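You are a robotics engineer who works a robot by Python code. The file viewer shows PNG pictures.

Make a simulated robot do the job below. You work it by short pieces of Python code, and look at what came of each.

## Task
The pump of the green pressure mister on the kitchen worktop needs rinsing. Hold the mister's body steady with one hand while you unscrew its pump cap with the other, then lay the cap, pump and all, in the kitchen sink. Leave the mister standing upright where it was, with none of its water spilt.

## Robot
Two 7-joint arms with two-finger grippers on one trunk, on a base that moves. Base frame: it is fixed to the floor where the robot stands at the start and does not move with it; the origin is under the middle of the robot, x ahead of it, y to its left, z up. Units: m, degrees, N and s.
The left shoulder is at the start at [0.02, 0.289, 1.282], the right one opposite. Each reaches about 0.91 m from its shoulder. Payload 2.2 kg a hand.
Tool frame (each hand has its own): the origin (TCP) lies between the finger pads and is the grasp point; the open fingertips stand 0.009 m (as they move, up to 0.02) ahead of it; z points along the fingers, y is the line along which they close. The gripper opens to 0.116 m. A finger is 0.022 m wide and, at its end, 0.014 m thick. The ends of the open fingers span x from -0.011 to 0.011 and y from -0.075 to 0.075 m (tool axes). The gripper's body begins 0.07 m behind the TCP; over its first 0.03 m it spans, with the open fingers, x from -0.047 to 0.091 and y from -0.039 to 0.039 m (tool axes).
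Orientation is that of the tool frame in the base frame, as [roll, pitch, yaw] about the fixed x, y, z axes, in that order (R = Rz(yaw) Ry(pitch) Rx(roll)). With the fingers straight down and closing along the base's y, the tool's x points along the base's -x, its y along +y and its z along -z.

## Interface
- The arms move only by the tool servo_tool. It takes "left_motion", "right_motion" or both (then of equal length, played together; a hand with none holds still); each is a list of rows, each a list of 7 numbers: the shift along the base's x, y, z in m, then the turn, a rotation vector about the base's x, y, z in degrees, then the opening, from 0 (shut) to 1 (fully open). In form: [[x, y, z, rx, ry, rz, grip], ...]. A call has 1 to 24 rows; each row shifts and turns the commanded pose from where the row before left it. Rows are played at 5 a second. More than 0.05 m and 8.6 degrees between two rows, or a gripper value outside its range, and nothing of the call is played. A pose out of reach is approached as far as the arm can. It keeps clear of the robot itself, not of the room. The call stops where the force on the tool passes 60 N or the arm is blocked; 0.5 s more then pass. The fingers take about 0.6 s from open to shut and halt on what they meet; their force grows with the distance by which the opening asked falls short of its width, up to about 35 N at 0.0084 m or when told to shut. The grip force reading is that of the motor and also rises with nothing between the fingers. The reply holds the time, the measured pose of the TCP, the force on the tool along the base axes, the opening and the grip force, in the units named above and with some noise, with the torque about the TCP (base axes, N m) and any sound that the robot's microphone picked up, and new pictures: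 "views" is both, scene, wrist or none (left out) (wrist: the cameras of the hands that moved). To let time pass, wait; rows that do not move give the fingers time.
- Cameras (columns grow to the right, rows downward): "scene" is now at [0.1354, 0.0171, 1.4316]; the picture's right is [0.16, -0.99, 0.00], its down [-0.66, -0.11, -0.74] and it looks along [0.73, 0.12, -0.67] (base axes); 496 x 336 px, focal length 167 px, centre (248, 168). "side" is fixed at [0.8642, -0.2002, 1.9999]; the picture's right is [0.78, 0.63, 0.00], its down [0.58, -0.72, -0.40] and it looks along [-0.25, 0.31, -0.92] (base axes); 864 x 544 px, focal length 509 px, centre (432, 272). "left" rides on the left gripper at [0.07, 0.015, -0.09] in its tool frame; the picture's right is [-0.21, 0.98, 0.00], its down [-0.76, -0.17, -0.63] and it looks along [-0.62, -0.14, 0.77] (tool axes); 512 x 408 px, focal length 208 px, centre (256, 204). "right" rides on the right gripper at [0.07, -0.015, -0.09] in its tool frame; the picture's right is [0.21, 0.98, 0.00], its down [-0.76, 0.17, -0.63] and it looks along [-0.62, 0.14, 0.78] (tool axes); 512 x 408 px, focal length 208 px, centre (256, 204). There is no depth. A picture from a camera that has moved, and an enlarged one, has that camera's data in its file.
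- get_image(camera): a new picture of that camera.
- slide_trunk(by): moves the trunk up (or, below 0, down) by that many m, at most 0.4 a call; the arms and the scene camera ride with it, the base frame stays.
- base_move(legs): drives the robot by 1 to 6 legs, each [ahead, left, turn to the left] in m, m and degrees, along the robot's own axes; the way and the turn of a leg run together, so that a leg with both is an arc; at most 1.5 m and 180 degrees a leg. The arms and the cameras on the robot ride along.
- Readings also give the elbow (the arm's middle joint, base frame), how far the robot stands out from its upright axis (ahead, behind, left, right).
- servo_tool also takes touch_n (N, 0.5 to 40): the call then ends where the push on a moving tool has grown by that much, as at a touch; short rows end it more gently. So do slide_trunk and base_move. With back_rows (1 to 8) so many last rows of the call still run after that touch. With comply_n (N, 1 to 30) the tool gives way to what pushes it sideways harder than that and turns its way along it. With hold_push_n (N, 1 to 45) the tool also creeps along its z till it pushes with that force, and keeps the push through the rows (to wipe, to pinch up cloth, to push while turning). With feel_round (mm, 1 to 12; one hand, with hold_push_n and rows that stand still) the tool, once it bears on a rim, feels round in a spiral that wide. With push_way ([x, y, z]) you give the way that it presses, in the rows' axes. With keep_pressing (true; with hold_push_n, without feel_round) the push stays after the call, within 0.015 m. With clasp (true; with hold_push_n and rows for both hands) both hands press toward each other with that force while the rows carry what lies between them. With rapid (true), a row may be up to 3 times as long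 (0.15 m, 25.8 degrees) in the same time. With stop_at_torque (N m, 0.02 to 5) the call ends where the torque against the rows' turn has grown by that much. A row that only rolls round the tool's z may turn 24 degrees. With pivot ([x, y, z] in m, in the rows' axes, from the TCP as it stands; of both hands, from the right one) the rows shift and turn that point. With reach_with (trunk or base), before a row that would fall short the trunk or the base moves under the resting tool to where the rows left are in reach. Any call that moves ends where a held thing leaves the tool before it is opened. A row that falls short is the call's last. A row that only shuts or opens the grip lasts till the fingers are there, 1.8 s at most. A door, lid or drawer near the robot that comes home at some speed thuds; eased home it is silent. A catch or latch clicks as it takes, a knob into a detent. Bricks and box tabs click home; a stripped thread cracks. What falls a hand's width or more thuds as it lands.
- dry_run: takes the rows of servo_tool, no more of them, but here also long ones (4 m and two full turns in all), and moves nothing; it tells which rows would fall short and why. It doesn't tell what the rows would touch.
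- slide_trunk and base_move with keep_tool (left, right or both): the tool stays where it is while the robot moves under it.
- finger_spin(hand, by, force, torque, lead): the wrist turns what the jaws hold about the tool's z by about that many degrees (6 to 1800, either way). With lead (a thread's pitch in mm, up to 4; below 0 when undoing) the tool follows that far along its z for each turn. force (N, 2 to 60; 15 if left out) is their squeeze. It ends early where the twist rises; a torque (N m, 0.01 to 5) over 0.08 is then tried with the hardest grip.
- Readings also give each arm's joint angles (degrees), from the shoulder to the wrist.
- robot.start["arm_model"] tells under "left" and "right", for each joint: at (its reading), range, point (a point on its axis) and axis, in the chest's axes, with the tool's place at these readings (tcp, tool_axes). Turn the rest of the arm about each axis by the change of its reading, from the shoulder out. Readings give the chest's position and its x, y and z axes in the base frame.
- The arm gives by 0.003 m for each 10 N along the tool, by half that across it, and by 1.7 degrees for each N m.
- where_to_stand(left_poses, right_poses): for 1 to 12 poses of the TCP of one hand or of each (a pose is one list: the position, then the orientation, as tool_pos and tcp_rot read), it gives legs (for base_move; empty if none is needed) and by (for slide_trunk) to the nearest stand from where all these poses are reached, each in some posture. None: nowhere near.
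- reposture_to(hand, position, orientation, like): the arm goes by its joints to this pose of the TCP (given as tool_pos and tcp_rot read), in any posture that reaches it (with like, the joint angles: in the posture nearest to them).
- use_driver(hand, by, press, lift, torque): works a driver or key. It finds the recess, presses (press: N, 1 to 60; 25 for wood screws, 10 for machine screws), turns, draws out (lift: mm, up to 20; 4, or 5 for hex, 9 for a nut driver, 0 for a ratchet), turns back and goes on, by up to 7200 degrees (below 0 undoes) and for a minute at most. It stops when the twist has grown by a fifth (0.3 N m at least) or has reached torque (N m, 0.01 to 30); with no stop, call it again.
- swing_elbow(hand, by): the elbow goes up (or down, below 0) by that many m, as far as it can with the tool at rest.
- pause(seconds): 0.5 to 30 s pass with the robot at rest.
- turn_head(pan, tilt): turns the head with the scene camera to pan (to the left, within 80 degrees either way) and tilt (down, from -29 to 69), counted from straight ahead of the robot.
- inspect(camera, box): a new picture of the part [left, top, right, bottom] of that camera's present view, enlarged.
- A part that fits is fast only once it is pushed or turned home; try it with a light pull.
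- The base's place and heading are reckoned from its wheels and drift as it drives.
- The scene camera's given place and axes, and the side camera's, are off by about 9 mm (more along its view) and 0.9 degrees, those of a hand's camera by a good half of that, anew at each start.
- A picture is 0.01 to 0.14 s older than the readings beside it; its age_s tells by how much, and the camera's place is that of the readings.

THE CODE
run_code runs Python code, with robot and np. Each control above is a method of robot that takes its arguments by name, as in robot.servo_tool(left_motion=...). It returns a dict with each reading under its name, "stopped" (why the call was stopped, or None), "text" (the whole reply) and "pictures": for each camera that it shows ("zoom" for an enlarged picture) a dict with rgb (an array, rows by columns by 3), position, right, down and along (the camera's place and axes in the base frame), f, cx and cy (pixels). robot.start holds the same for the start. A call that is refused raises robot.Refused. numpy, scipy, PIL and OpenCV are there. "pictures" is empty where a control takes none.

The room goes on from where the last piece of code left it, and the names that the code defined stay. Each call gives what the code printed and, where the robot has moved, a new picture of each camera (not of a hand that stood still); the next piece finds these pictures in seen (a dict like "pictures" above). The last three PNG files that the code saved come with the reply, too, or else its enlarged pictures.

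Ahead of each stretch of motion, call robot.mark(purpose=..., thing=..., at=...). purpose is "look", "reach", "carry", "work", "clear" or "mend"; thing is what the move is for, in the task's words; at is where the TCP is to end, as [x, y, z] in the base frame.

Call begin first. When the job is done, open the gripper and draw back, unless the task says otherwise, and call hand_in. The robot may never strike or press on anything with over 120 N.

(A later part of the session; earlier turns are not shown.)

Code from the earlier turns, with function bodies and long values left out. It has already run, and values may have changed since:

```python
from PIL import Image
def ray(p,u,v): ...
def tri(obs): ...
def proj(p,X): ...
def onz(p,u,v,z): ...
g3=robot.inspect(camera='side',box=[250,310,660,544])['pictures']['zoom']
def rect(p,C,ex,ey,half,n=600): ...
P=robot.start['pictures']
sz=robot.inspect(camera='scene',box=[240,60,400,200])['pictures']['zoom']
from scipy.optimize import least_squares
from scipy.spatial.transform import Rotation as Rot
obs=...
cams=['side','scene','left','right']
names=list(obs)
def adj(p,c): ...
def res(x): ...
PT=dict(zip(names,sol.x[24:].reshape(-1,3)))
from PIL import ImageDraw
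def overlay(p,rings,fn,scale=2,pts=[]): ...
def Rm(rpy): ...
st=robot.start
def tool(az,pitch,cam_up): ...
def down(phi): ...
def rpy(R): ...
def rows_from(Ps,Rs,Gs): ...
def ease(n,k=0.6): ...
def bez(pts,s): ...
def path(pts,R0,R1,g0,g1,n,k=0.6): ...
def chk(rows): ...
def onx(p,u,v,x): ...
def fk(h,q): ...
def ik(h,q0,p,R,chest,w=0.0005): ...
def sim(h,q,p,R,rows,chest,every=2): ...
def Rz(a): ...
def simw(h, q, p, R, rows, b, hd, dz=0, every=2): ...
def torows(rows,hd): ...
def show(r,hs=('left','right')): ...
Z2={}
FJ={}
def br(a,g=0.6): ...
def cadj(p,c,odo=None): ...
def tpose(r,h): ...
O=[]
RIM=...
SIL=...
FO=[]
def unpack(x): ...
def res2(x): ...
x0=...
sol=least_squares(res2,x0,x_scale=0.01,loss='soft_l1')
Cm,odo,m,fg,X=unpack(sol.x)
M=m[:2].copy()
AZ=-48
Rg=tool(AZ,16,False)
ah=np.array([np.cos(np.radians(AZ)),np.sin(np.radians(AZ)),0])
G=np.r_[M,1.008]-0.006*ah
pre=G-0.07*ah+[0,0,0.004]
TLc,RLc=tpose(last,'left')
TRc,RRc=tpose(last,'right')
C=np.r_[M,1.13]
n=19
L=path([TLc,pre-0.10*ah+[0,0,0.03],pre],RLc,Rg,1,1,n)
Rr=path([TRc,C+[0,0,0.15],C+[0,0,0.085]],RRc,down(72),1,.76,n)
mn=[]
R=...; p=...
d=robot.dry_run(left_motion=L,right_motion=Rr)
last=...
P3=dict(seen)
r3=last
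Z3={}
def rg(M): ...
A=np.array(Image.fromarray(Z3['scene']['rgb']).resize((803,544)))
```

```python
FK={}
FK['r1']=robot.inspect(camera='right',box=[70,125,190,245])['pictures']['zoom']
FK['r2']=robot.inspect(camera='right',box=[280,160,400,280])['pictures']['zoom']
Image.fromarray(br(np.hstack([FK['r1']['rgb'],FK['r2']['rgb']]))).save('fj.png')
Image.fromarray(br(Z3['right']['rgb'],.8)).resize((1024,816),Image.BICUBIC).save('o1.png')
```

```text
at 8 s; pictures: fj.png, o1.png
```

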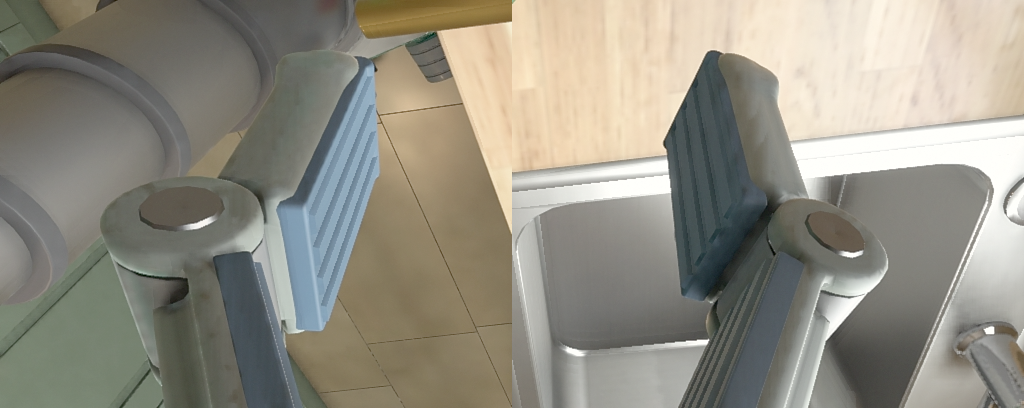

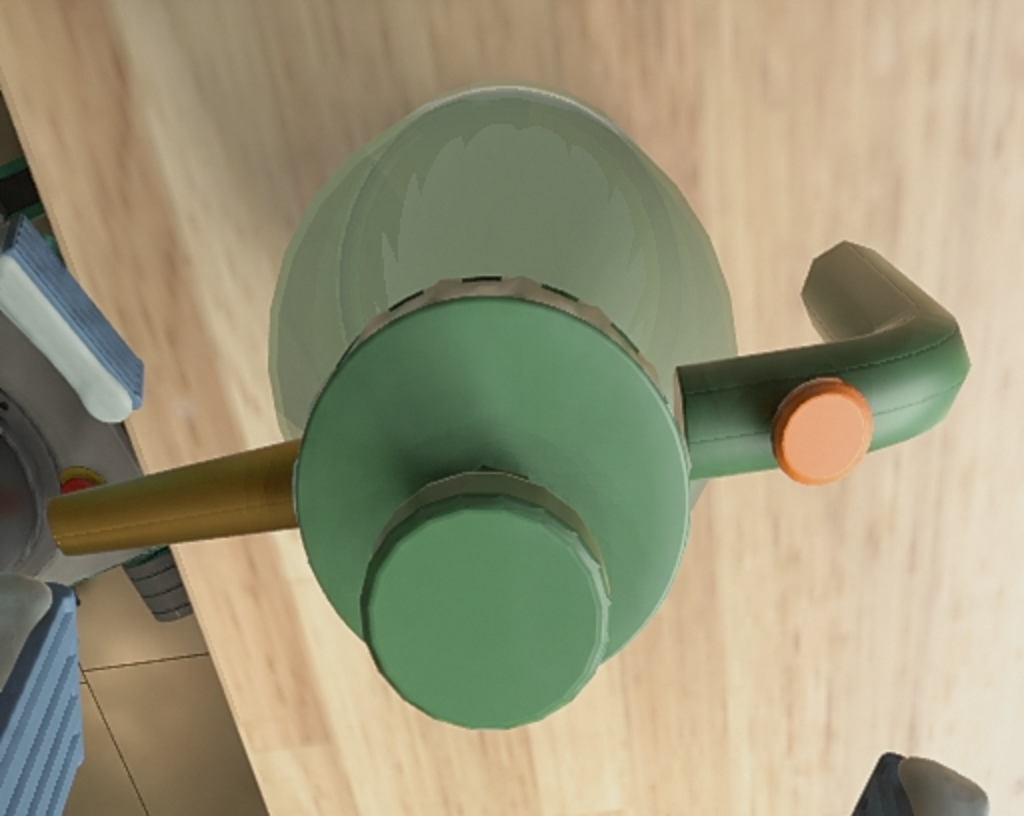

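```python
def ontoolx(q,T,R,u,v,x):
    o,d=ray(q,u,v);o=R.T@(o-T);d=R.T@d;return o+d*(x-o[0])/d[0]
T,R=tpose(r3,'right')
for k,vals in[('r1',[(182,207),(373,59),(379,168),(306,205),(322,326)]),('r2',[(323,232),(198,52),(153,145),(232,190),(169,290)])]:
    q=cadj(FK[k],Cm['right'])
    print(k,[ontoolx(q,T,R,u,v,x) for (u,v),x in zip(vals,[.0106,.0103,-.0103,.0103,-.0103])])
q=cadj(Z3['right'],Cm['right'])
pts=np.array([(298,490),(310,420),(350,355),(420,309),(490,296),(570,313),(640,365),(680,440),(688,500),(670,585),(630,643),(350,630),(315,572)])/2
def f(x): return [np.linalg.norm(onz(q,u,v,x[2])[:2]-x[:2])-0.0336 for u,v in pts]
s=least_squares(f,[*M,1.1245]);print('cap',s.x,np.round(s.fun*1000,1))
print('at z',least_squares(lambda x:[np.linalg.norm(onz(q,u,v,1.1245)[:2]-x[:2])-x[2] for u,v in pts],[*M,.033]).x)
print('knob',onz(q,485/2,615/2,1.1666),'orange',onz(q,826/2,433/2,1.1068))
print('cam in tool',R.T@(Z3['right']['position']-T), 'prev',tpose(st,'right')[1].T@(P['right']['position']-tpose(st,'right')[0]))
ql=cadj(Z3['left'],Cm['left'])
sil=np.array([(262,180),(320,345),(365,470),(672,130),(684,262),(694,400)])/2
def f(x):
    r=[]
    for u,v in sil:
        o,d=ray(ql,u,v);e=d[:2]/np.linalg.norm(d[:2]);w=x[:2]-o[:2];r.append(abs(e[0]*w[1]-e[1]*w[0])-0.0543)
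    return r
s=least_squares(f,M);print('body from left',s.x,s.fun*1000)
Tl,Rl=tpose(r3,'left');print(Rl.T@(np.r_[s.x,1.008]-Tl),rpy(Rg),Rot.from_matrix(Rg@Rl.T).as_rotvec(degrees=True))
```

```text
r1 [array([ 0.0106, -0.0542, -0.0285]), array([ 0.0103, -0.0485,  0.0176]), array([-0.0103, -0.0481,  0.0165]), array([ 0.0103, -0.0426, -0.0238]), array([-0.0103, -0.0426, -0.0239])]
r2 [array([ 0.0106,  0.0532, -0.0281]), array([0.0103, 0.0472, 0.0169]), array([-0.0103,  0.0461,  0.0144]), array([ 0.0103,  0.0419, -0.0221]), array([-0.0103,  0.0408, -0.0233])]
cap [0.6787 0.3569 1.1268] [-0.2 -0.1  0.   0.   0.1  0.2  0.2 -0.1 -0.3 -0.2  0.2  0.4 -0.2]
at z [0.6786 0.3561 0.034 ]
knob [0.6785 0.3571 1.1666] orange [0.7393 0.3595 1.1068]
cam in tool [ 0.0702 -0.014  -0.0922] prev [ 0.0693 -0.0146 -0.0898]
body from left [0.68   0.3556] [ 0.2972  0.0959 -0.396  -0.1828  0.2057 -0.0261]
[-0.0148  0.0025  0.0729] [-180.   74.  132.] [ 0.3505  0.0608 -0.0266]
at 8 s; pictures: none, as the robot has not moved
```

```python
CAMT={'left':np.array([0.07,0.015,-0.09]),'right':np.array([0.07,-0.015,-0.09])}
# camera axes in the tool frame, from the start
BT={h:tpose(st,h)[1].T@np.column_stack([P[h][k] for k in('right','down','along')]) for h in CAMT}
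for h in CAMT:
    for i in range(3):
        a=robot.get_image(camera=h);p=a['pictures'][h]
        R=np.column_stack([p[k] for k in('right','down','along')])@BT[h].T
        print(h,p['position'],p['position']-R@CAMT[h],rpy(R))
print(a.keys())
print(P3['left']['position'],Z3['left']['position'],P3['right']['position'],Z3['right']['position'])
```

```text
left [0.5685 0.5003 0.971 ] [0.6279 0.4117 1.014 ] [-179.0254   74.2209  132.7649]
left [0.5685 0.5003 0.971 ] [0.6279 0.4117 1.014 ] [-179.0254   74.2209  132.7649]
left [0.5685 0.5003 0.971 ] [0.6279 0.4117 1.014 ] [-179.0254   74.2209  132.7649]
right [0.687  0.4251 1.3074] [0.6804 0.3537 1.2175] [179.4056  -0.0817  71.8973]
right [0.687  0.4251 1.3074] [0.6804 0.3537 1.2175] [179.4056  -0.0817  71.8973]
right [0.687  0.4251 1.3074] [0.6804 0.3537 1.2175] [179.4056  -0.0817  71.8973]
dict_keys(['stopped', 'text', 'taken', 'pictures'])
[0.5685 0.5003 0.971 ] [0.5685 0.5003 0.971 ] [0.687  0.4251 1.3074] [0.687  0.4251 1.3074]
at 8 s; pictures: none, as the robot has not moved
```

```python
HE={}
for h,p,s,vals,(T,R) in FO:
    B=np.column_stack([p[k] for k in('right','down','along')]);HE[h]=(R.T@(p['position']-T),R.T@B)
print({h:HE[h][0] for h in HE})
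def tcp_cam(p,h):
    R=np.column_stack([p[k] for k in('right','down','along')])@HE[h][1].T
    return p['position']-R@HE[h][0],R
Tr,Rr_=tcp_cam(P3['right'],'right');Tl,Rl=tcp_cam(P3['left'],'left')
print(Tr,rpy(Rr_),Tl,rpy(Rl))
for k,vals in[('r1',[(182,207),(373,59),(379,168),(306,205),(322,326)]),('r2',[(323,232),(198,52),(153,145),(232,190),(169,290)])]:
    q=cadj(FK[k],Cm['right'])
    print(k,[ontoolx(q,Tr,Rr_,u,v,x) for (u,v),x in zip(vals,[.0106,.0103,-.0103,.0103,-.0103])])
print(Rl.T@(np.r_[0.680,0.3556,1.008]-Tl))
```

```text
{'left': array([ 0.0676,  0.0158, -0.0892]), 'right': array([ 0.0678, -0.0138, -0.0887])}
[0.6794 0.3562 1.2188] [179.6717   0.0006  71.8666] [0.6264 0.4122 1.0118] [-179.2964   74.2177  132.5281]
r1 [array([ 0.0106, -0.0514, -0.0279]), array([ 0.0103, -0.0458,  0.0161]), array([-0.0103, -0.0459,  0.0163]), array([ 0.0103, -0.0404, -0.0234]), array([-0.0103, -0.0407, -0.0227])]
r2 [array([ 0.0106,  0.0514, -0.0277]), array([0.0103, 0.0458, 0.0153]), array([-0.0103,  0.0454,  0.0142]), array([ 0.0103,  0.0406, -0.0219]), array([-0.0103,  0.0401, -0.0224])]
[-0.0175  0.0022  0.076 ]
at 8 s; pictures: none, as the robot has not moved
```

```python
Gl=np.r_[0.680,0.3556,1.008]-0.0055*ah
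L=path([Tl,Gl],Rl,Rg,1,1,7,0.9)+[[0,0,0,0,0,0,g] for g in(0.93,0.88,0.8,0.8,0.8)]
Cr=np.array([0.6787,0.3565,1.1308])
Rr=path([Tr,Cr],Rr_,down(72),.76,.76,9,0.9)+[[0,0,0,0,0,0,.76]]*3
d=robot.dry_run(left_motion=L,right_motion=Rr);print(d['text'])
if d['text'].strip().startswith('every row is in reach'):
    robot.mark(purpose='reach',thing="mister's body (left hand) and its pump cap (right hand)",at=[float(v) for v in Gl])
    last=robot.servo_tool(left_motion=L,right_motion=Rr);show(last)
    a=robot.inspect(camera='scene',box=[215,115,305,215])['pictures']['zoom']
    b_=robot.inspect(camera='side',box=[470,150,600,280])['pictures']['zoom']
    Image.fromarray(a['rgb']).resize((992,672),Image.BICUBIC).save('a.png');Image.fromarray(b_['rgb']).save('b.png')
```

```text
every row is in reach
stopped: None clock 10.4
left tool_pos=[0.6795, 0.3567, 1.0115] tcp_rot=[179.7, 74.0, 131.9] force=[-1.3, -0.8, 2.4] wrist_torque=[0.05, 0.0, 0.01] finger_gap=0.106 gripper_force=33.8 joint angles=[73.3, 39.5, 77.3, 105.1, -39.4, 6.9, -68.4] elbow=[0.3365, 0.7398, 1.1837]
right tool_pos=[0.6796, 0.353, 1.1284] tcp_rot=[180.0, 0.0, 72.0] force=[0.2, -0.6, 0.2] wrist_torque=[-0.03, 0.03, 0.02] finger_gap=0.0871 gripper_force=0.2 joint angles=[132.3, -17.9, 30.0, 73.4, -13.1, -57.7, 163.8] elbow=[0.4982, 0.1043, 1.4923]
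at 10 s; pictures: scene, right, left, side, a.png, b.png
```

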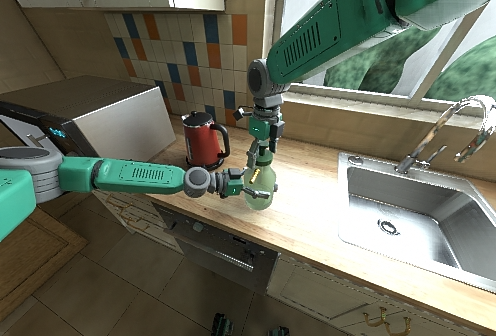

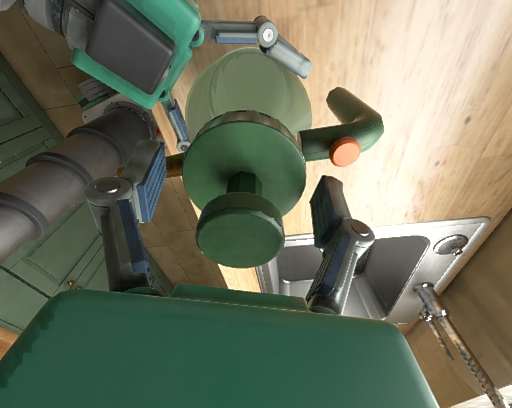

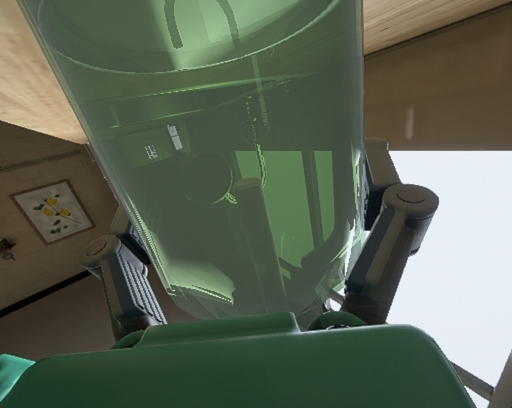

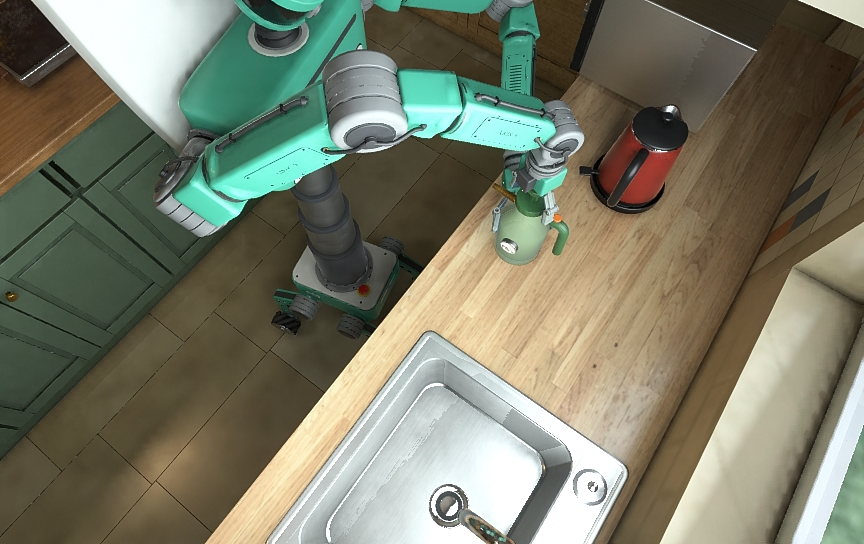

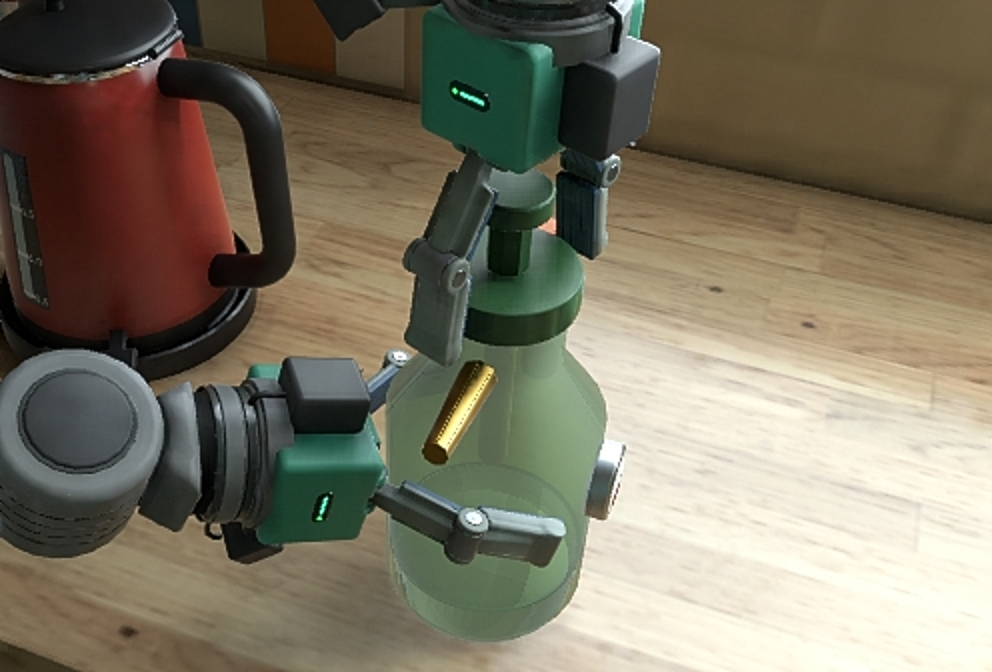

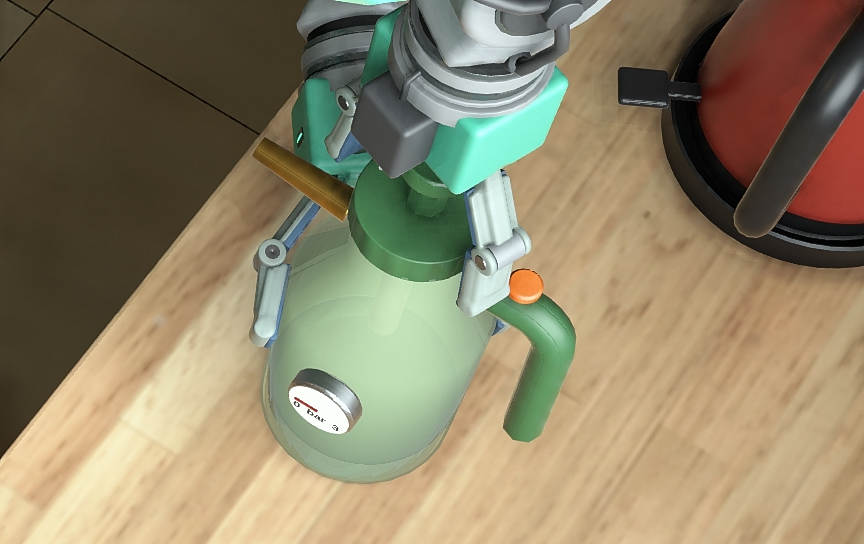

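```python
z4=robot.inspect(camera='right',box=[130,90,380,280])['pictures']['zoom']
q=cadj(z4,Cm['right']);Tr,Rr_=tcp_cam(z4,'right');print(Tr,rpy(Rr_))
overlay(q,[(0.6787,0.3565,1.1255,0.0338,'yellow'),(0.6787,0.3565,1.1085,0.0338,'yellow'),(0.6787,0.3565,1.167,0.0178,'red')],'o1.png',2,[[0.7393,0.3595,1.1075]])
```

```text
[0.6791 0.3564 1.1277] [-179.8733   -0.0115   71.9667]
at 10 s; pictures: o1.png
```

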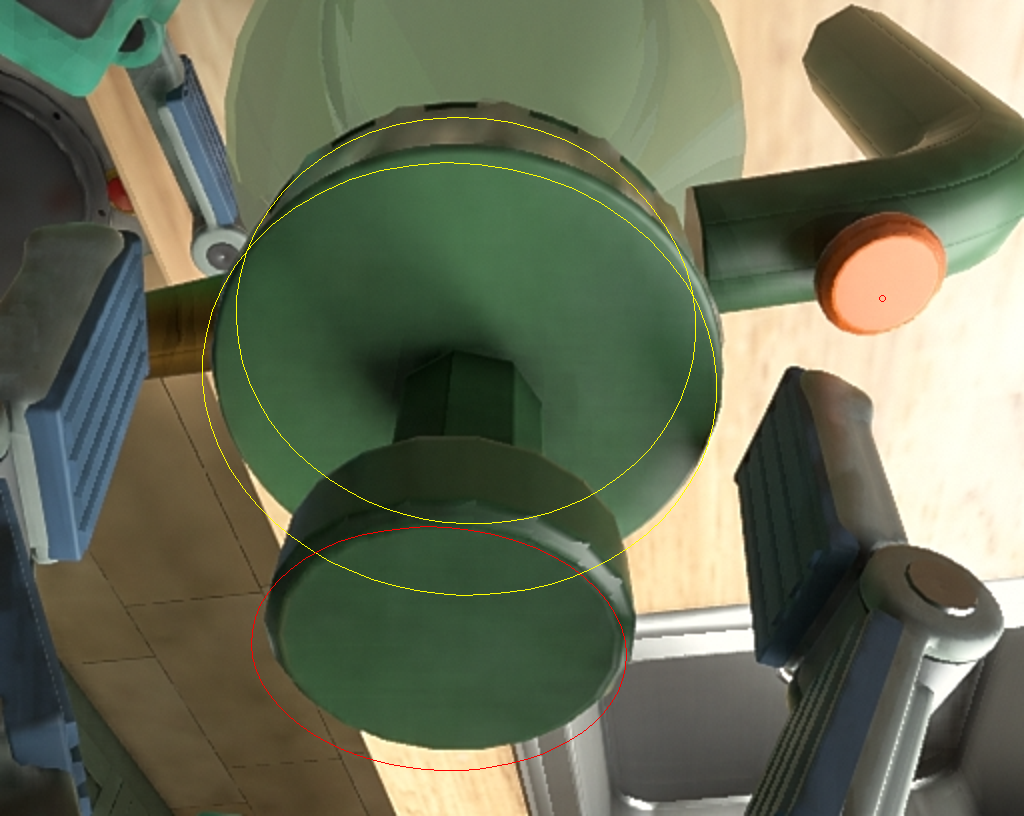

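```python
def toolcam(p,h):
    q=dict(p);q['position']=HE[h][0];q['right'],q['down'],q['along']=HE[h][1].T;return cadj(q,Cm[h])
qt=toolcam(z4,'right')
top=np.array([(213,350),(235,272),(290,200),(370,157),(460,144),(550,160),(630,205),(690,277),(721,370),(703,455),(650,520),(240,450),(280,505)])/2
bot=np.array([(335,143),(400,108),(480,100),(580,127),(625,158)])/2
for rc in(0.0336,0.034):
    s=least_squares(lambda x:[np.linalg.norm(onz(qt,u,v,x[2])[:2]-x[:2])-rc for u,v in top]+[np.linalg.norm(onz(qt,u,v,x[3])[:2]-x[:2])-rc for u,v in bot],[0,0,0.003,0.02])
    print(rc,s.x,np.round(s.fun*1e3,1))
kn=np.array([(275,620),(300,555),(360,512),(440,500),(530,520),(600,575),(628,640),(595,705),(530,742),(460,750),(380,733),(305,685)])/2
s2=least_squares(lambda x:[np.linalg.norm(onz(qt,u,v,s.x[2]-0.041)[:2]-x[:2])-x[2] for u,v in kn],[0,0,0.018]);print(s2.x)
o=onz(qt,885/2,280/2,s.x[2]+0.018);print('orange',o,np.linalg.norm(o[:2]-s.x[:2]))
qt3=toolcam(Z3['right'],'right')
s3=least_squares(lambda x:[np.linalg.norm(onz(qt3,u,v,x[2])[:2]-x[:2])-0.0336 for u,v in pts],[0,0,0.09]);print('before',s3.x)
```

```text
0.0336 [0.0014 0.0002 0.0041 0.0224] [ 0.  -0.2  0.2  0.4  0.3  0.1 -0.3 -0.7 -0.   0.3  0.2 -0.3  0.1 -0.4
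  0.1  0.1  0.1 -0. ]
0.034 [0.0007 0.0003 0.0052 0.0238] [ 0.  -0.2  0.3  0.4  0.3  0.1 -0.3 -0.7 -0.   0.3  0.2 -0.3  0.1 -0.4
  0.1  0.1  0.1 -0. ]
[-0.0006  0.0006  0.0179]
orange [0.0232 0.057  0.0232] 0.06097240988420787
before [ 0.0005 -0.0015  0.092 ]
at 10 s; pictures: none, as the robot has not moved
```

```python
GC=0.42
robot.mark(purpose='work',thing='pump cap: unscrew',at=[0.679,0.355,1.13])
rows=[[0,0,0,0,0,0,g] for g in(0.62,0.52,GC,GC)]+[[0,0,a*0.003/360,0,0,a,GC] for a in(3,6,8,10,10,8)]
last=robot.servo_tool(right_motion=rows);show(last);print([l for l in last['text'].split('\n') if 'sound' in l or 'hear' in l])
def peek():
    a=robot.inspect(camera='scene',box=[215,115,305,215])['pictures']['zoom']
    b_=robot.inspect(camera='side',box=[470,150,600,280])['pictures']['zoom']
    Image.fromarray(a['rgb']).resize((992,672),Image.BICUBIC).save('a.png');Image.fromarray(b_['rgb']).save('b.png')
    return a,b_
_=peek()
```

```text
stopped: None clock 13.6
left tool_pos=[0.6782, 0.3575, 1.0117] tcp_rot=[179.1, 74.1, 131.2] force=[-4.2, 0.0, 3.6] wrist_torque=[0.02, -0.13, 0.07] finger_gap=0.1047 gripper_force=29.3 joint angles=[72.8, 39.8, 77.7, 105.4, -39.8, 6.9, -68.6] elbow=[0.3316, 0.7423, 1.1874]
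right tool_pos=[0.6825, 0.3531, 1.1291] tcp_rot=[179.8, 0.2, 116.9] force=[5.3, -0.5, 0.0] wrist_torque=[0.16, -0.08, -0.1] finger_gap=0.0642 gripper_force=34.6 joint angles=[128.5, -12.6, 38.1, 73.1, -26.0, -60.2, 126.6] elbow=[0.5262, 0.0825, 1.4837]
[]
at 14 s; pictures: scene, right, side, a.png, b.png
```

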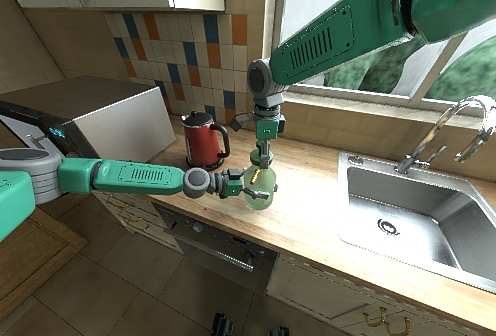

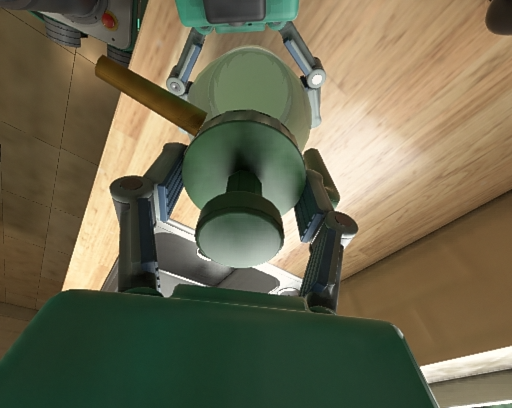

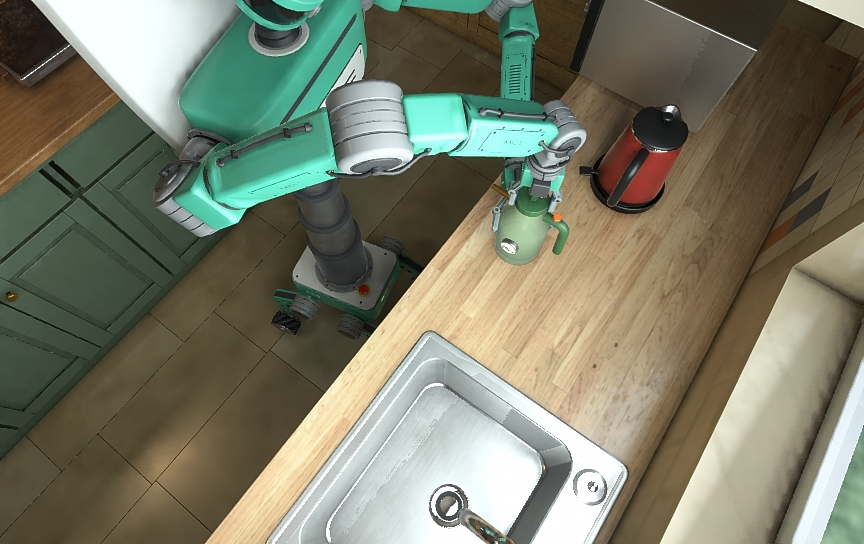

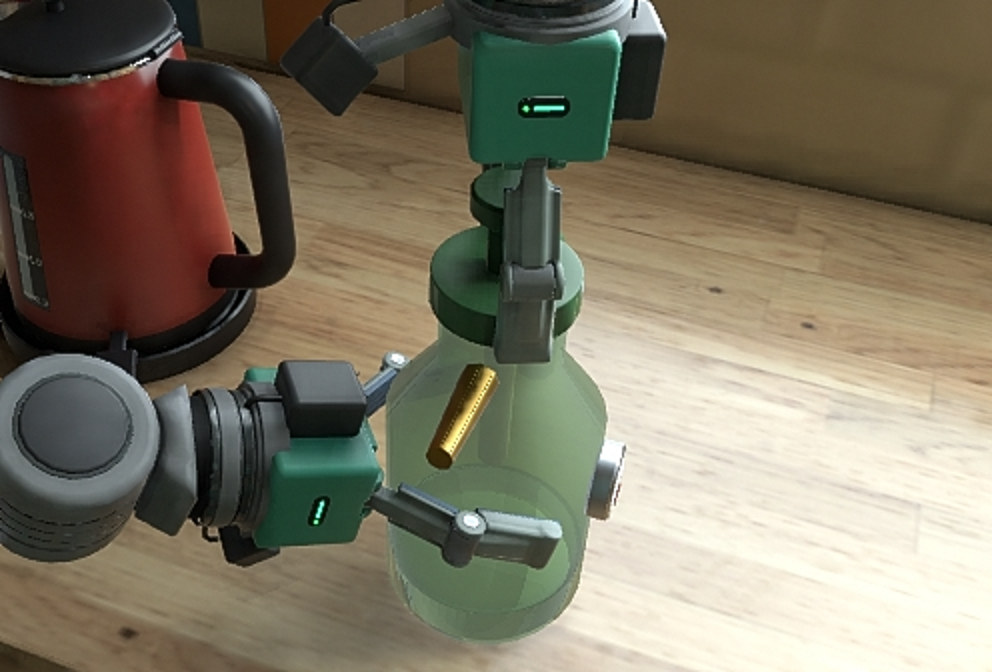

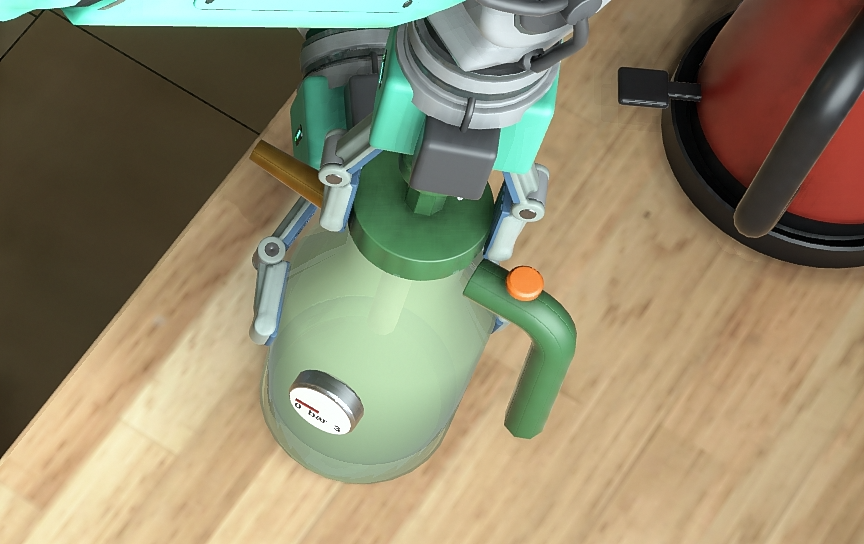

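```python
angs=[10,17]+[21]*11+[15,7];print(sum(angs))
rows=[[0.0005 if i<3 else 0,0,a*0.004/360,0,0,a,GC] for i,a in enumerate(angs)]
d=robot.dry_run(right_motion=rows);print(d['text'])
if d['text'].strip().startswith('every row is in reach'):
    last=robot.servo_tool(right_motion=rows,stop_at_torque=0.8);show(last);print(last['text'][-600:])
    _=peek()
```

```text
280
every row is in reach
stopped: None clock 16.9
left tool_pos=[0.6805, 0.3578, 1.0106] tcp_rot=[-179.4, 74.1, 132.7] force=[2.5, -0.5, 4.0] wrist_torque=[-0.16, 0.03, -0.05] finger_gap=0.1047 gripper_force=29.8 joint angles=[72.4, 39.6, 78.2, 104.9, -39.8, 6.3, -68.4] elbow=[0.3342, 0.741, 1.1844]
right tool_pos=[0.6806, 0.3522, 1.1309] tcp_rot=[-179.9, 0.3, 37.5] force=[-2.9, -2.0, 1.9] wrist_torque=[-0.06, 0.09, -0.01] finger_gap=0.0642 gripper_force=34.1 joint angles=[106.0, 1.9, 76.2, 72.5, -70.5, -82.7, -134.3] elbow=[0.6082, 0.0216, 1.3761]
-179.9, 0.3, 37.5]
right_force: [-2.9, -2.0, 1.9]
right_wrist_torque: [-0.06, 0.09, -0.01]
right_finger_gap: 0.0642
right_gripper_force: 34.1
right_joint angles: [106.0, 1.9, 76.2, 72.5, -70.5, -82.7, -134.3]
right_elbow: [0.6082, 0.0216, 1.3761]
right joints allow a turn about the tool's z of: [330.0, -40.0]
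trunk travel left (down, up): [-0.425, 0.065]
robot x, y, heading: [0.1762, 0.1813, 15.8]
stands out: [0.619, 0.301, 0.572, 0.351]
chest position: [0.1807, 0.1837, 1.2798]
chest axes: [[0.9622, 0.2724, -0.004], [-0.2724, 0.9622, -0.0012], [0.0035, 0.0023, 1.0]]
head pan, tilt: [9.2, 41.9]
at 17 s; pictures: scene, right, side, a.png, b.png
```

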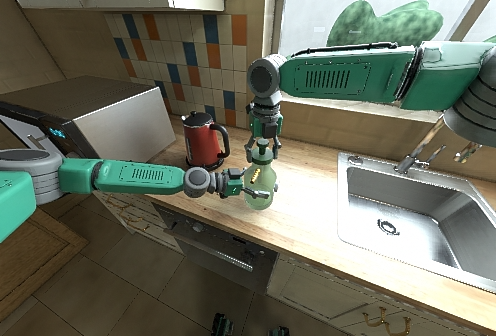

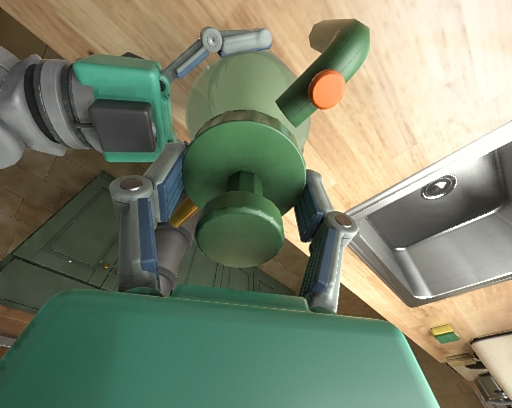

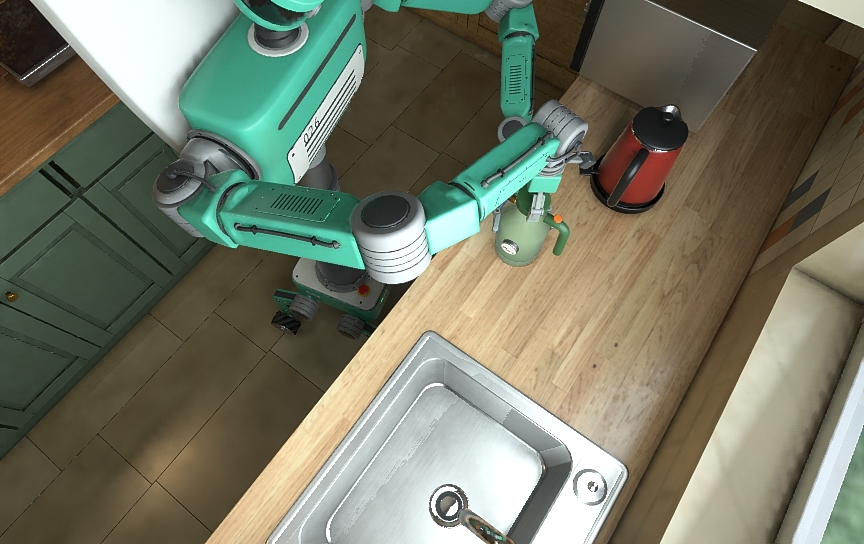

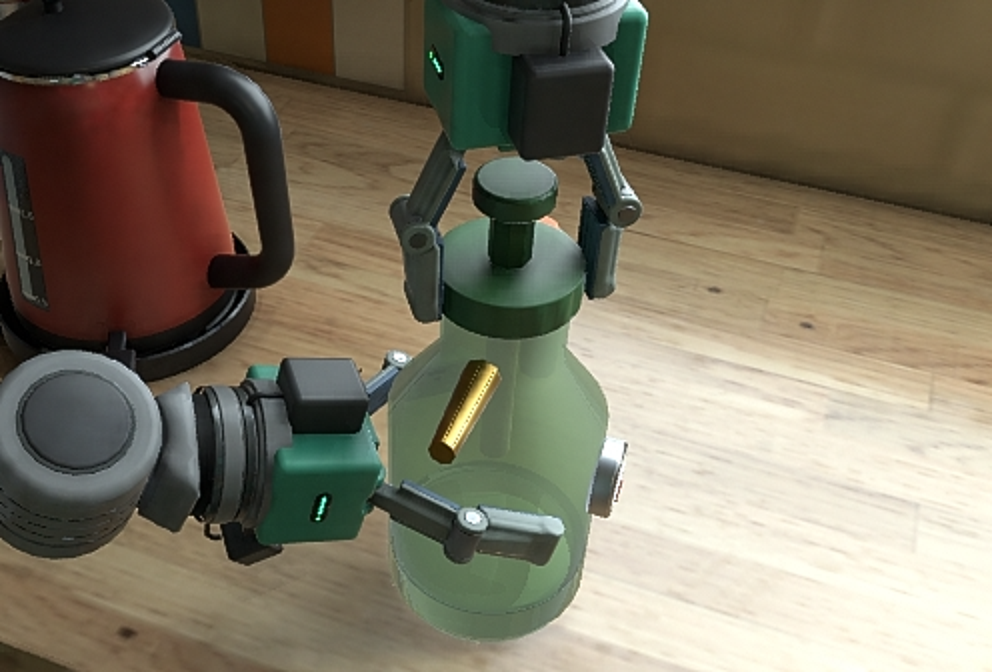

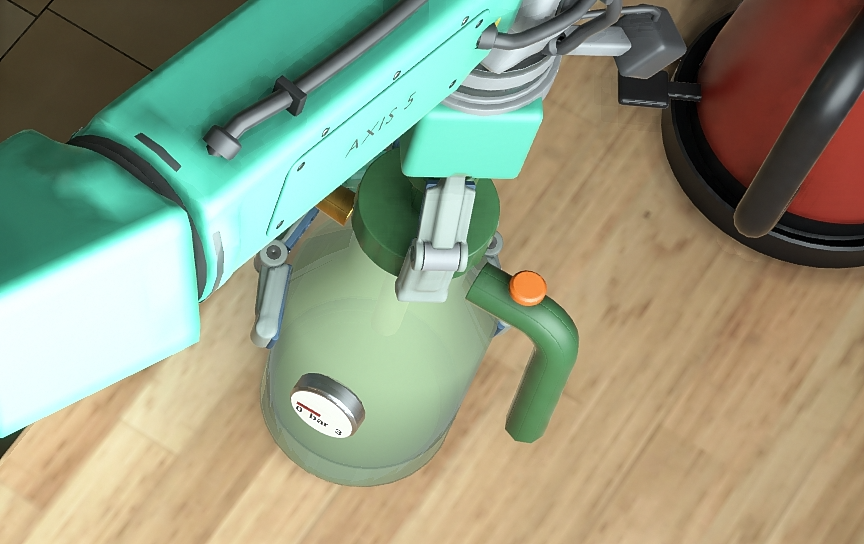

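```python
rows=[[-0.0002,-0.0001,0.0009,0,0,8,GC]]*4+[[0,0,0,0,0,0,GC]]*2
last=robot.servo_tool(right_motion=rows);show(last);print([l for l in last['text'].split('\n') if 'sound' in l or 'mean' in l or 'allow' in l])
_=peek()
```

```text
stopped: None clock 18.2
left tool_pos=[0.6786, 0.3579, 1.0107] tcp_rot=[179.7, 74.3, 131.8] force=[-0.9, 0.4, 3.2] wrist_torque=[-0.11, -0.15, 0.0] finger_gap=0.1047 gripper_force=29.6 joint angles=[72.2, 39.8, 78.4, 105.2, -40.0, 6.5, -68.6] elbow=[0.333, 0.7444, 1.1807]
right tool_pos=[0.6797, 0.3525, 1.1337] tcp_rot=[-179.9, 0.1, 69.0] force=[0.7, -3.3, -2.1] wrist_torque=[-0.01, -0.01, 0.05] finger_gap=0.0642 gripper_force=34.6 joint angles=[105.1, 2.3, 78.2, 72.8, -72.3, -84.1, -165.1] elbow=[0.6084, 0.0212, 1.371]
['left_mean force: [0.19, 0.52, 2.98]', 'right_mean force: [-0.51, -2.76, -0.6]', "right joints allow a turn about the tool's z of: [360.0, 0.0]"]
at 18 s; pictures: scene, right, side, a.png, b.png
```

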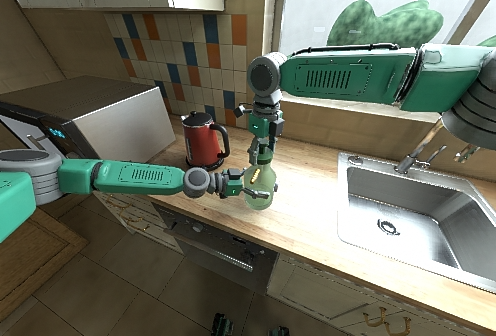

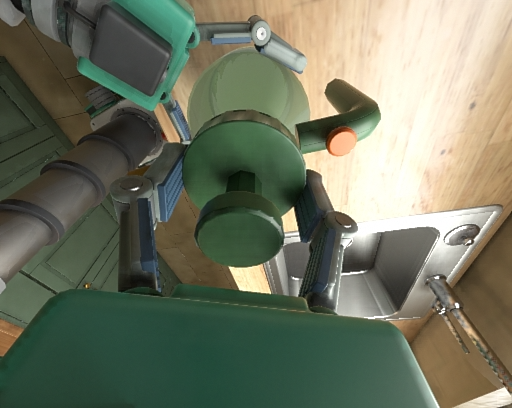

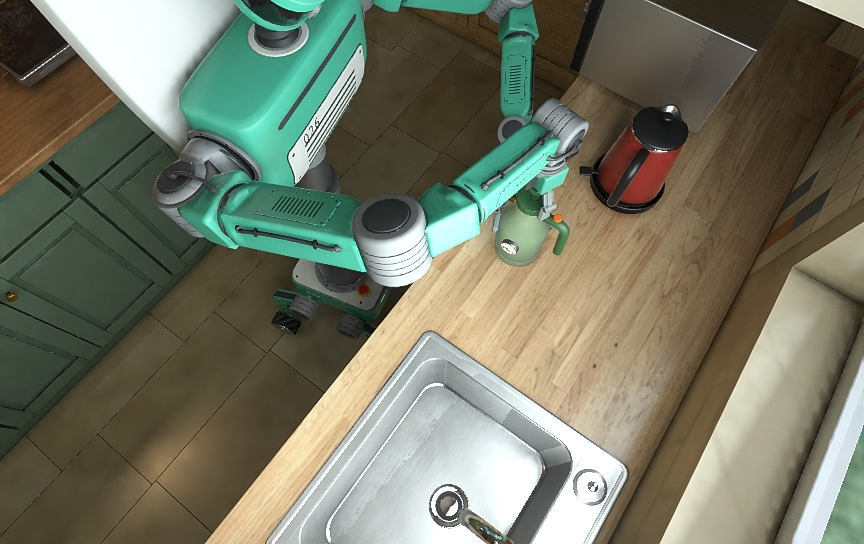

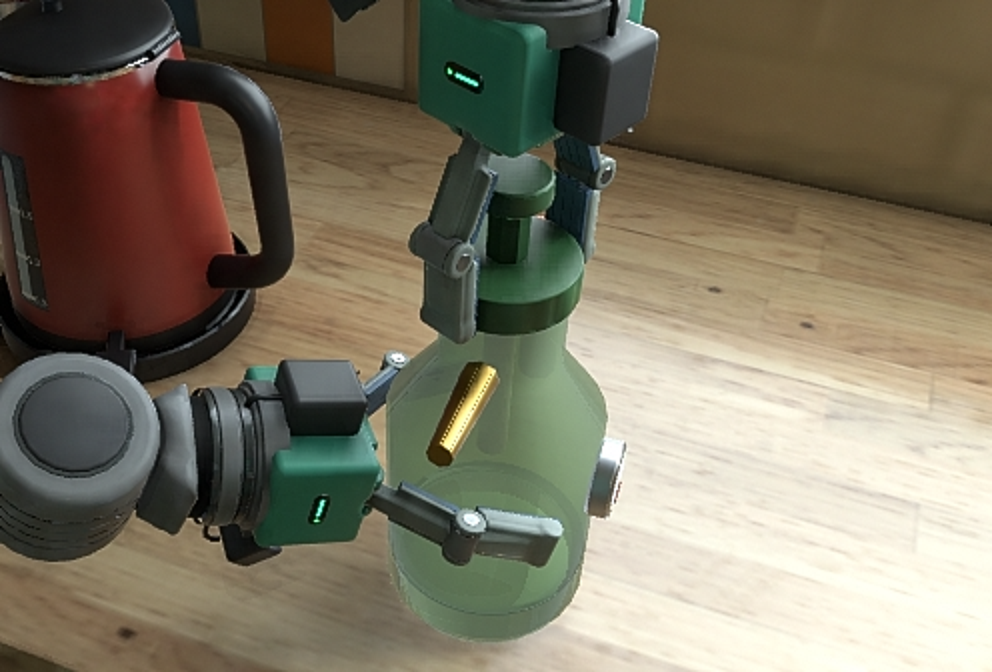

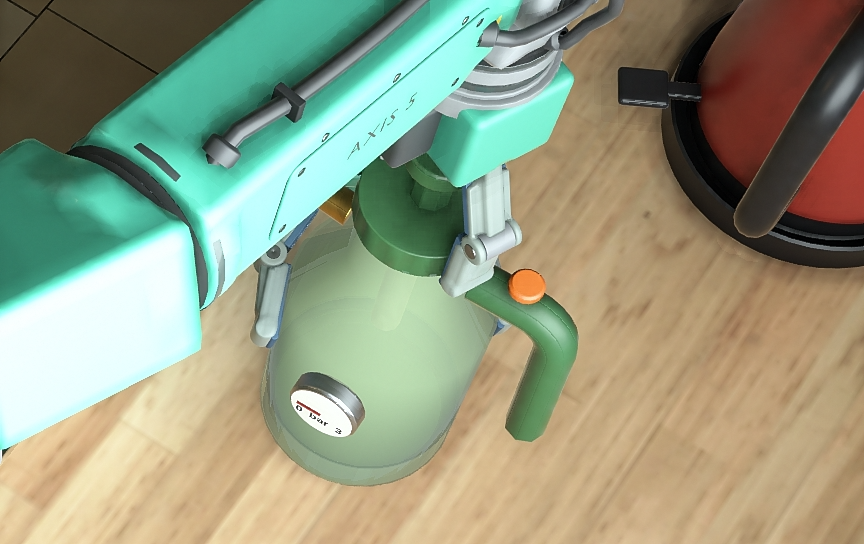

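```python
robot.mark(purpose='carry',thing='pump cap with its pump, to the kitchen sink',at=[0.83,-0.24,0.80])
last=robot.servo_tool(right_motion=[[0,-0.0002,0.004,0,0,0,GC]]*4,touch_n=5);show(last)
if last['stopped'] is None and abs(last['right_force'][2])<3:
    last=robot.servo_tool(right_motion=[[0,0,dz,0,0,0,GC] for dz in(0.012,0.02,0.025,0.025,0.022,0.014)]);show(last)
a=robot.inspect(camera='scene',box=[200,70,330,215])['pictures']['zoom']
Image.fromarray(a['rgb']).resize((992,672),Image.BICUBIC).save('a.png')
```

```text
stopped: None clock 19.4
left tool_pos=[0.6785, 0.3578, 1.0105] tcp_rot=[179.4, 74.1, 131.3] force=[0.5, -0.5, 3.0] wrist_torque=[-0.11, -0.14, -0.04] finger_gap=0.1047 gripper_force=29.5 joint angles=[72.6, 39.7, 77.9, 105.1, -39.9, 6.7, -68.6] elbow=[0.3326, 0.7395, 1.1855]
right tool_pos=[0.6811, 0.3525, 1.1505] tcp_rot=[-179.9, 0.2, 68.7] force=[0.0, -0.5, 0.3] wrist_torque=[0.0, -0.01, -0.02] finger_gap=0.0642 gripper_force=34.5 joint angles=[105.5, 2.5, 80.1, 72.3, -72.4, -86.1, -165.1] elbow=[0.6107, 0.02, 1.3725]
stopped: None clock 21.0
left tool_pos=[0.6786, 0.3578, 1.0105] tcp_rot=[179.4, 74.1, 131.3] force=[0.8, -0.5, 3.2] wrist_torque=[-0.06, -0.19, -0.02] finger_gap=0.1047 gripper_force=29.8 joint angles=[72.4, 39.6, 78.0, 105.0, -40.0, 6.6, -68.6] elbow=[0.3332, 0.7442, 1.1836]
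right tool_pos=[0.6806, 0.3535, 1.2691] tcp_rot=[-179.8, 0.2, 69.3] force=[-0.3, 0.8, 0.7] wrist_torque=[-0.03, -0.01, 0.02] finger_gap=0.0642 gripper_force=34.5 joint angles=[114.4, 0.3, 84.6, 63.6, -65.8, -96.1, -169.9] elbow=[0.5861, 0.0247, 1.4341]
at 21 s; pictures: scene, right, side, a.png
```

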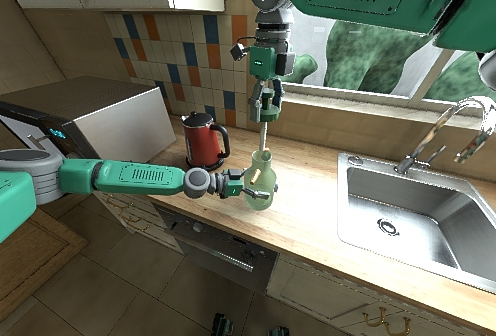

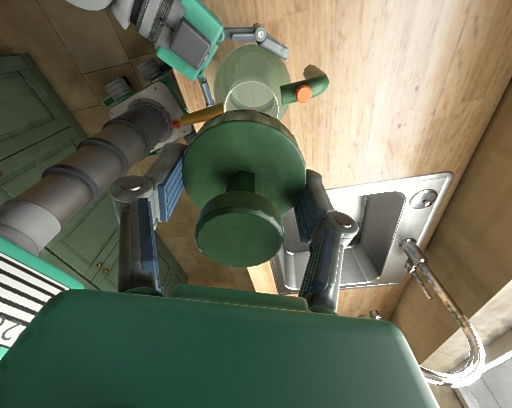

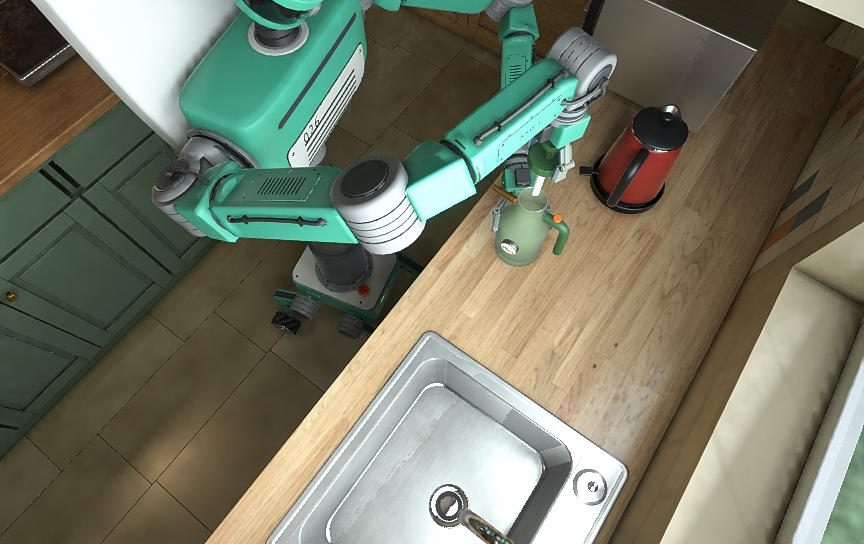

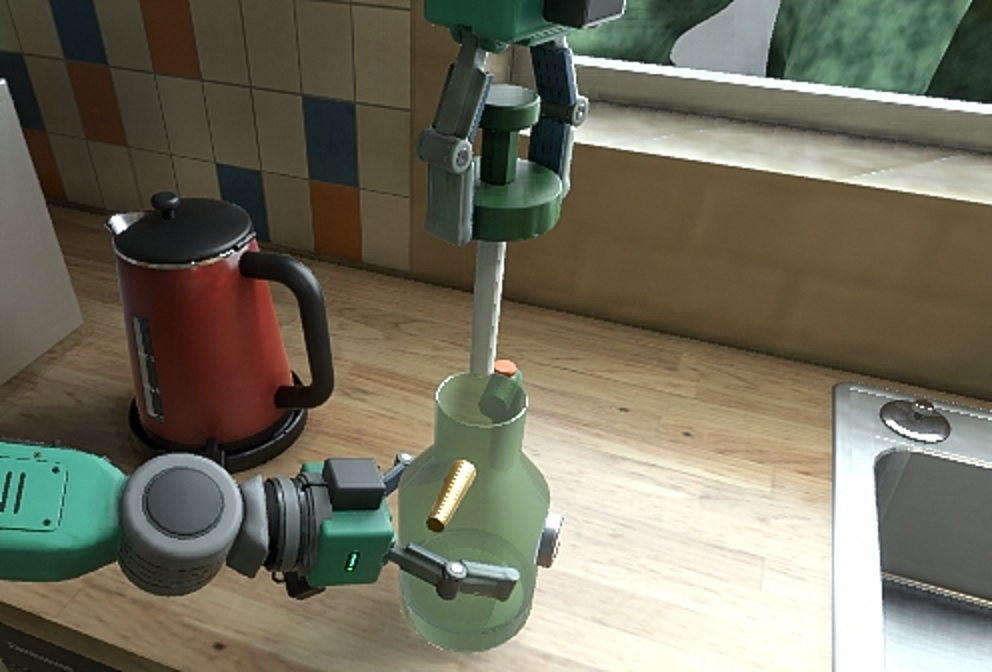

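```python
qa=cadj(a,Cm['scene'])
def onaxis(q,u,v,xy):
    o,d=ray(q,u,v);t=((xy-o[:2])@d[:2])/(d[:2]@d[:2]);return o+t*d
print('tube end',onaxis(qa,483/2,371/2,M),'neck',onaxis(qa,481/2,398/2,M),'cap top',onaxis(qa,499/2,181/2,M))
sk=robot.inspect(camera='scene',box=[320,80,496,310])['pictures']['zoom']
qs=cadj(sk,Cm['scene']);S3=cadj(g3,Cm['side'],odo)
top_=[onz(S3,u,v,0.914) for u,v in[(402,153),(540,243),(672,350),(660,430),(360,172),(240,330),(125,490)]];print('rim',np.round(top_,3))
fl_=[onz(S3,u,v,0.745) for u,v in[(395,208),(500,275),(612,362),(600,425),(360,228),(168,500),(165,540)]];print('floor',np.round(fl_,3))
SZ=cadj(sz,Cm['scene'],odo);print('right side floor',[onz(SZ,u,v,0.745) for u,v in[(268,240),(288,280)]],'rim',[onz(SZ,u,v,0.914) for u,v in[(297,184),(325,235),(352,285)]])
im=Image.fromarray(sk['rgb']).resize((992,672),Image.BICUBIC);dr=ImageDraw.Draw(im)
for Pt in [[0.925,-0.19,1.114],[0.925,-0.19,1.2],[1.02,-0.185,1.29],[1.127,-0.183,0.92],[0.83,-0.24,0.745],[0.85,-0.355,0.745],X['drain']]+fl_:
    u,v=proj(qs,Pt)*2;dr.ellipse([u-3,v-3,u+3,v+3],outline='red')
im.save('a.png')
```

```text
tube end [0.6809 0.3547 1.1452] neck [0.681  0.3546 1.1238] cap top [0.681  0.3544 1.2666]
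rim [[ 0.709  0.028  0.914]
 [ 0.873  0.042  0.914]
 [ 1.03   0.039  0.914]
 [ 1.059 -0.028  0.914]
 [ 0.688 -0.014  0.914]
 [ 0.695 -0.206  0.914]
 [ 0.705 -0.375  0.914]]
floor [[ 0.72   0.007  0.745]
 [ 0.86   0.022  0.745]
 [ 1.011  0.024  0.745]
 [ 1.037 -0.037  0.745]
 [ 0.702 -0.036  0.745]
 [ 0.723 -0.381  0.745]
 [ 0.746 -0.41   0.745]]
right side floor [array([ 1.0468, -0.3807,  0.745 ]), array([ 0.8946, -0.3981,  0.745 ])] rim [array([ 1.0591, -0.3974,  0.914 ]), array([ 0.8581, -0.4043,  0.914 ]), array([ 0.7123, -0.4084,  0.914 ])]
at 21 s; pictures: a.png
```

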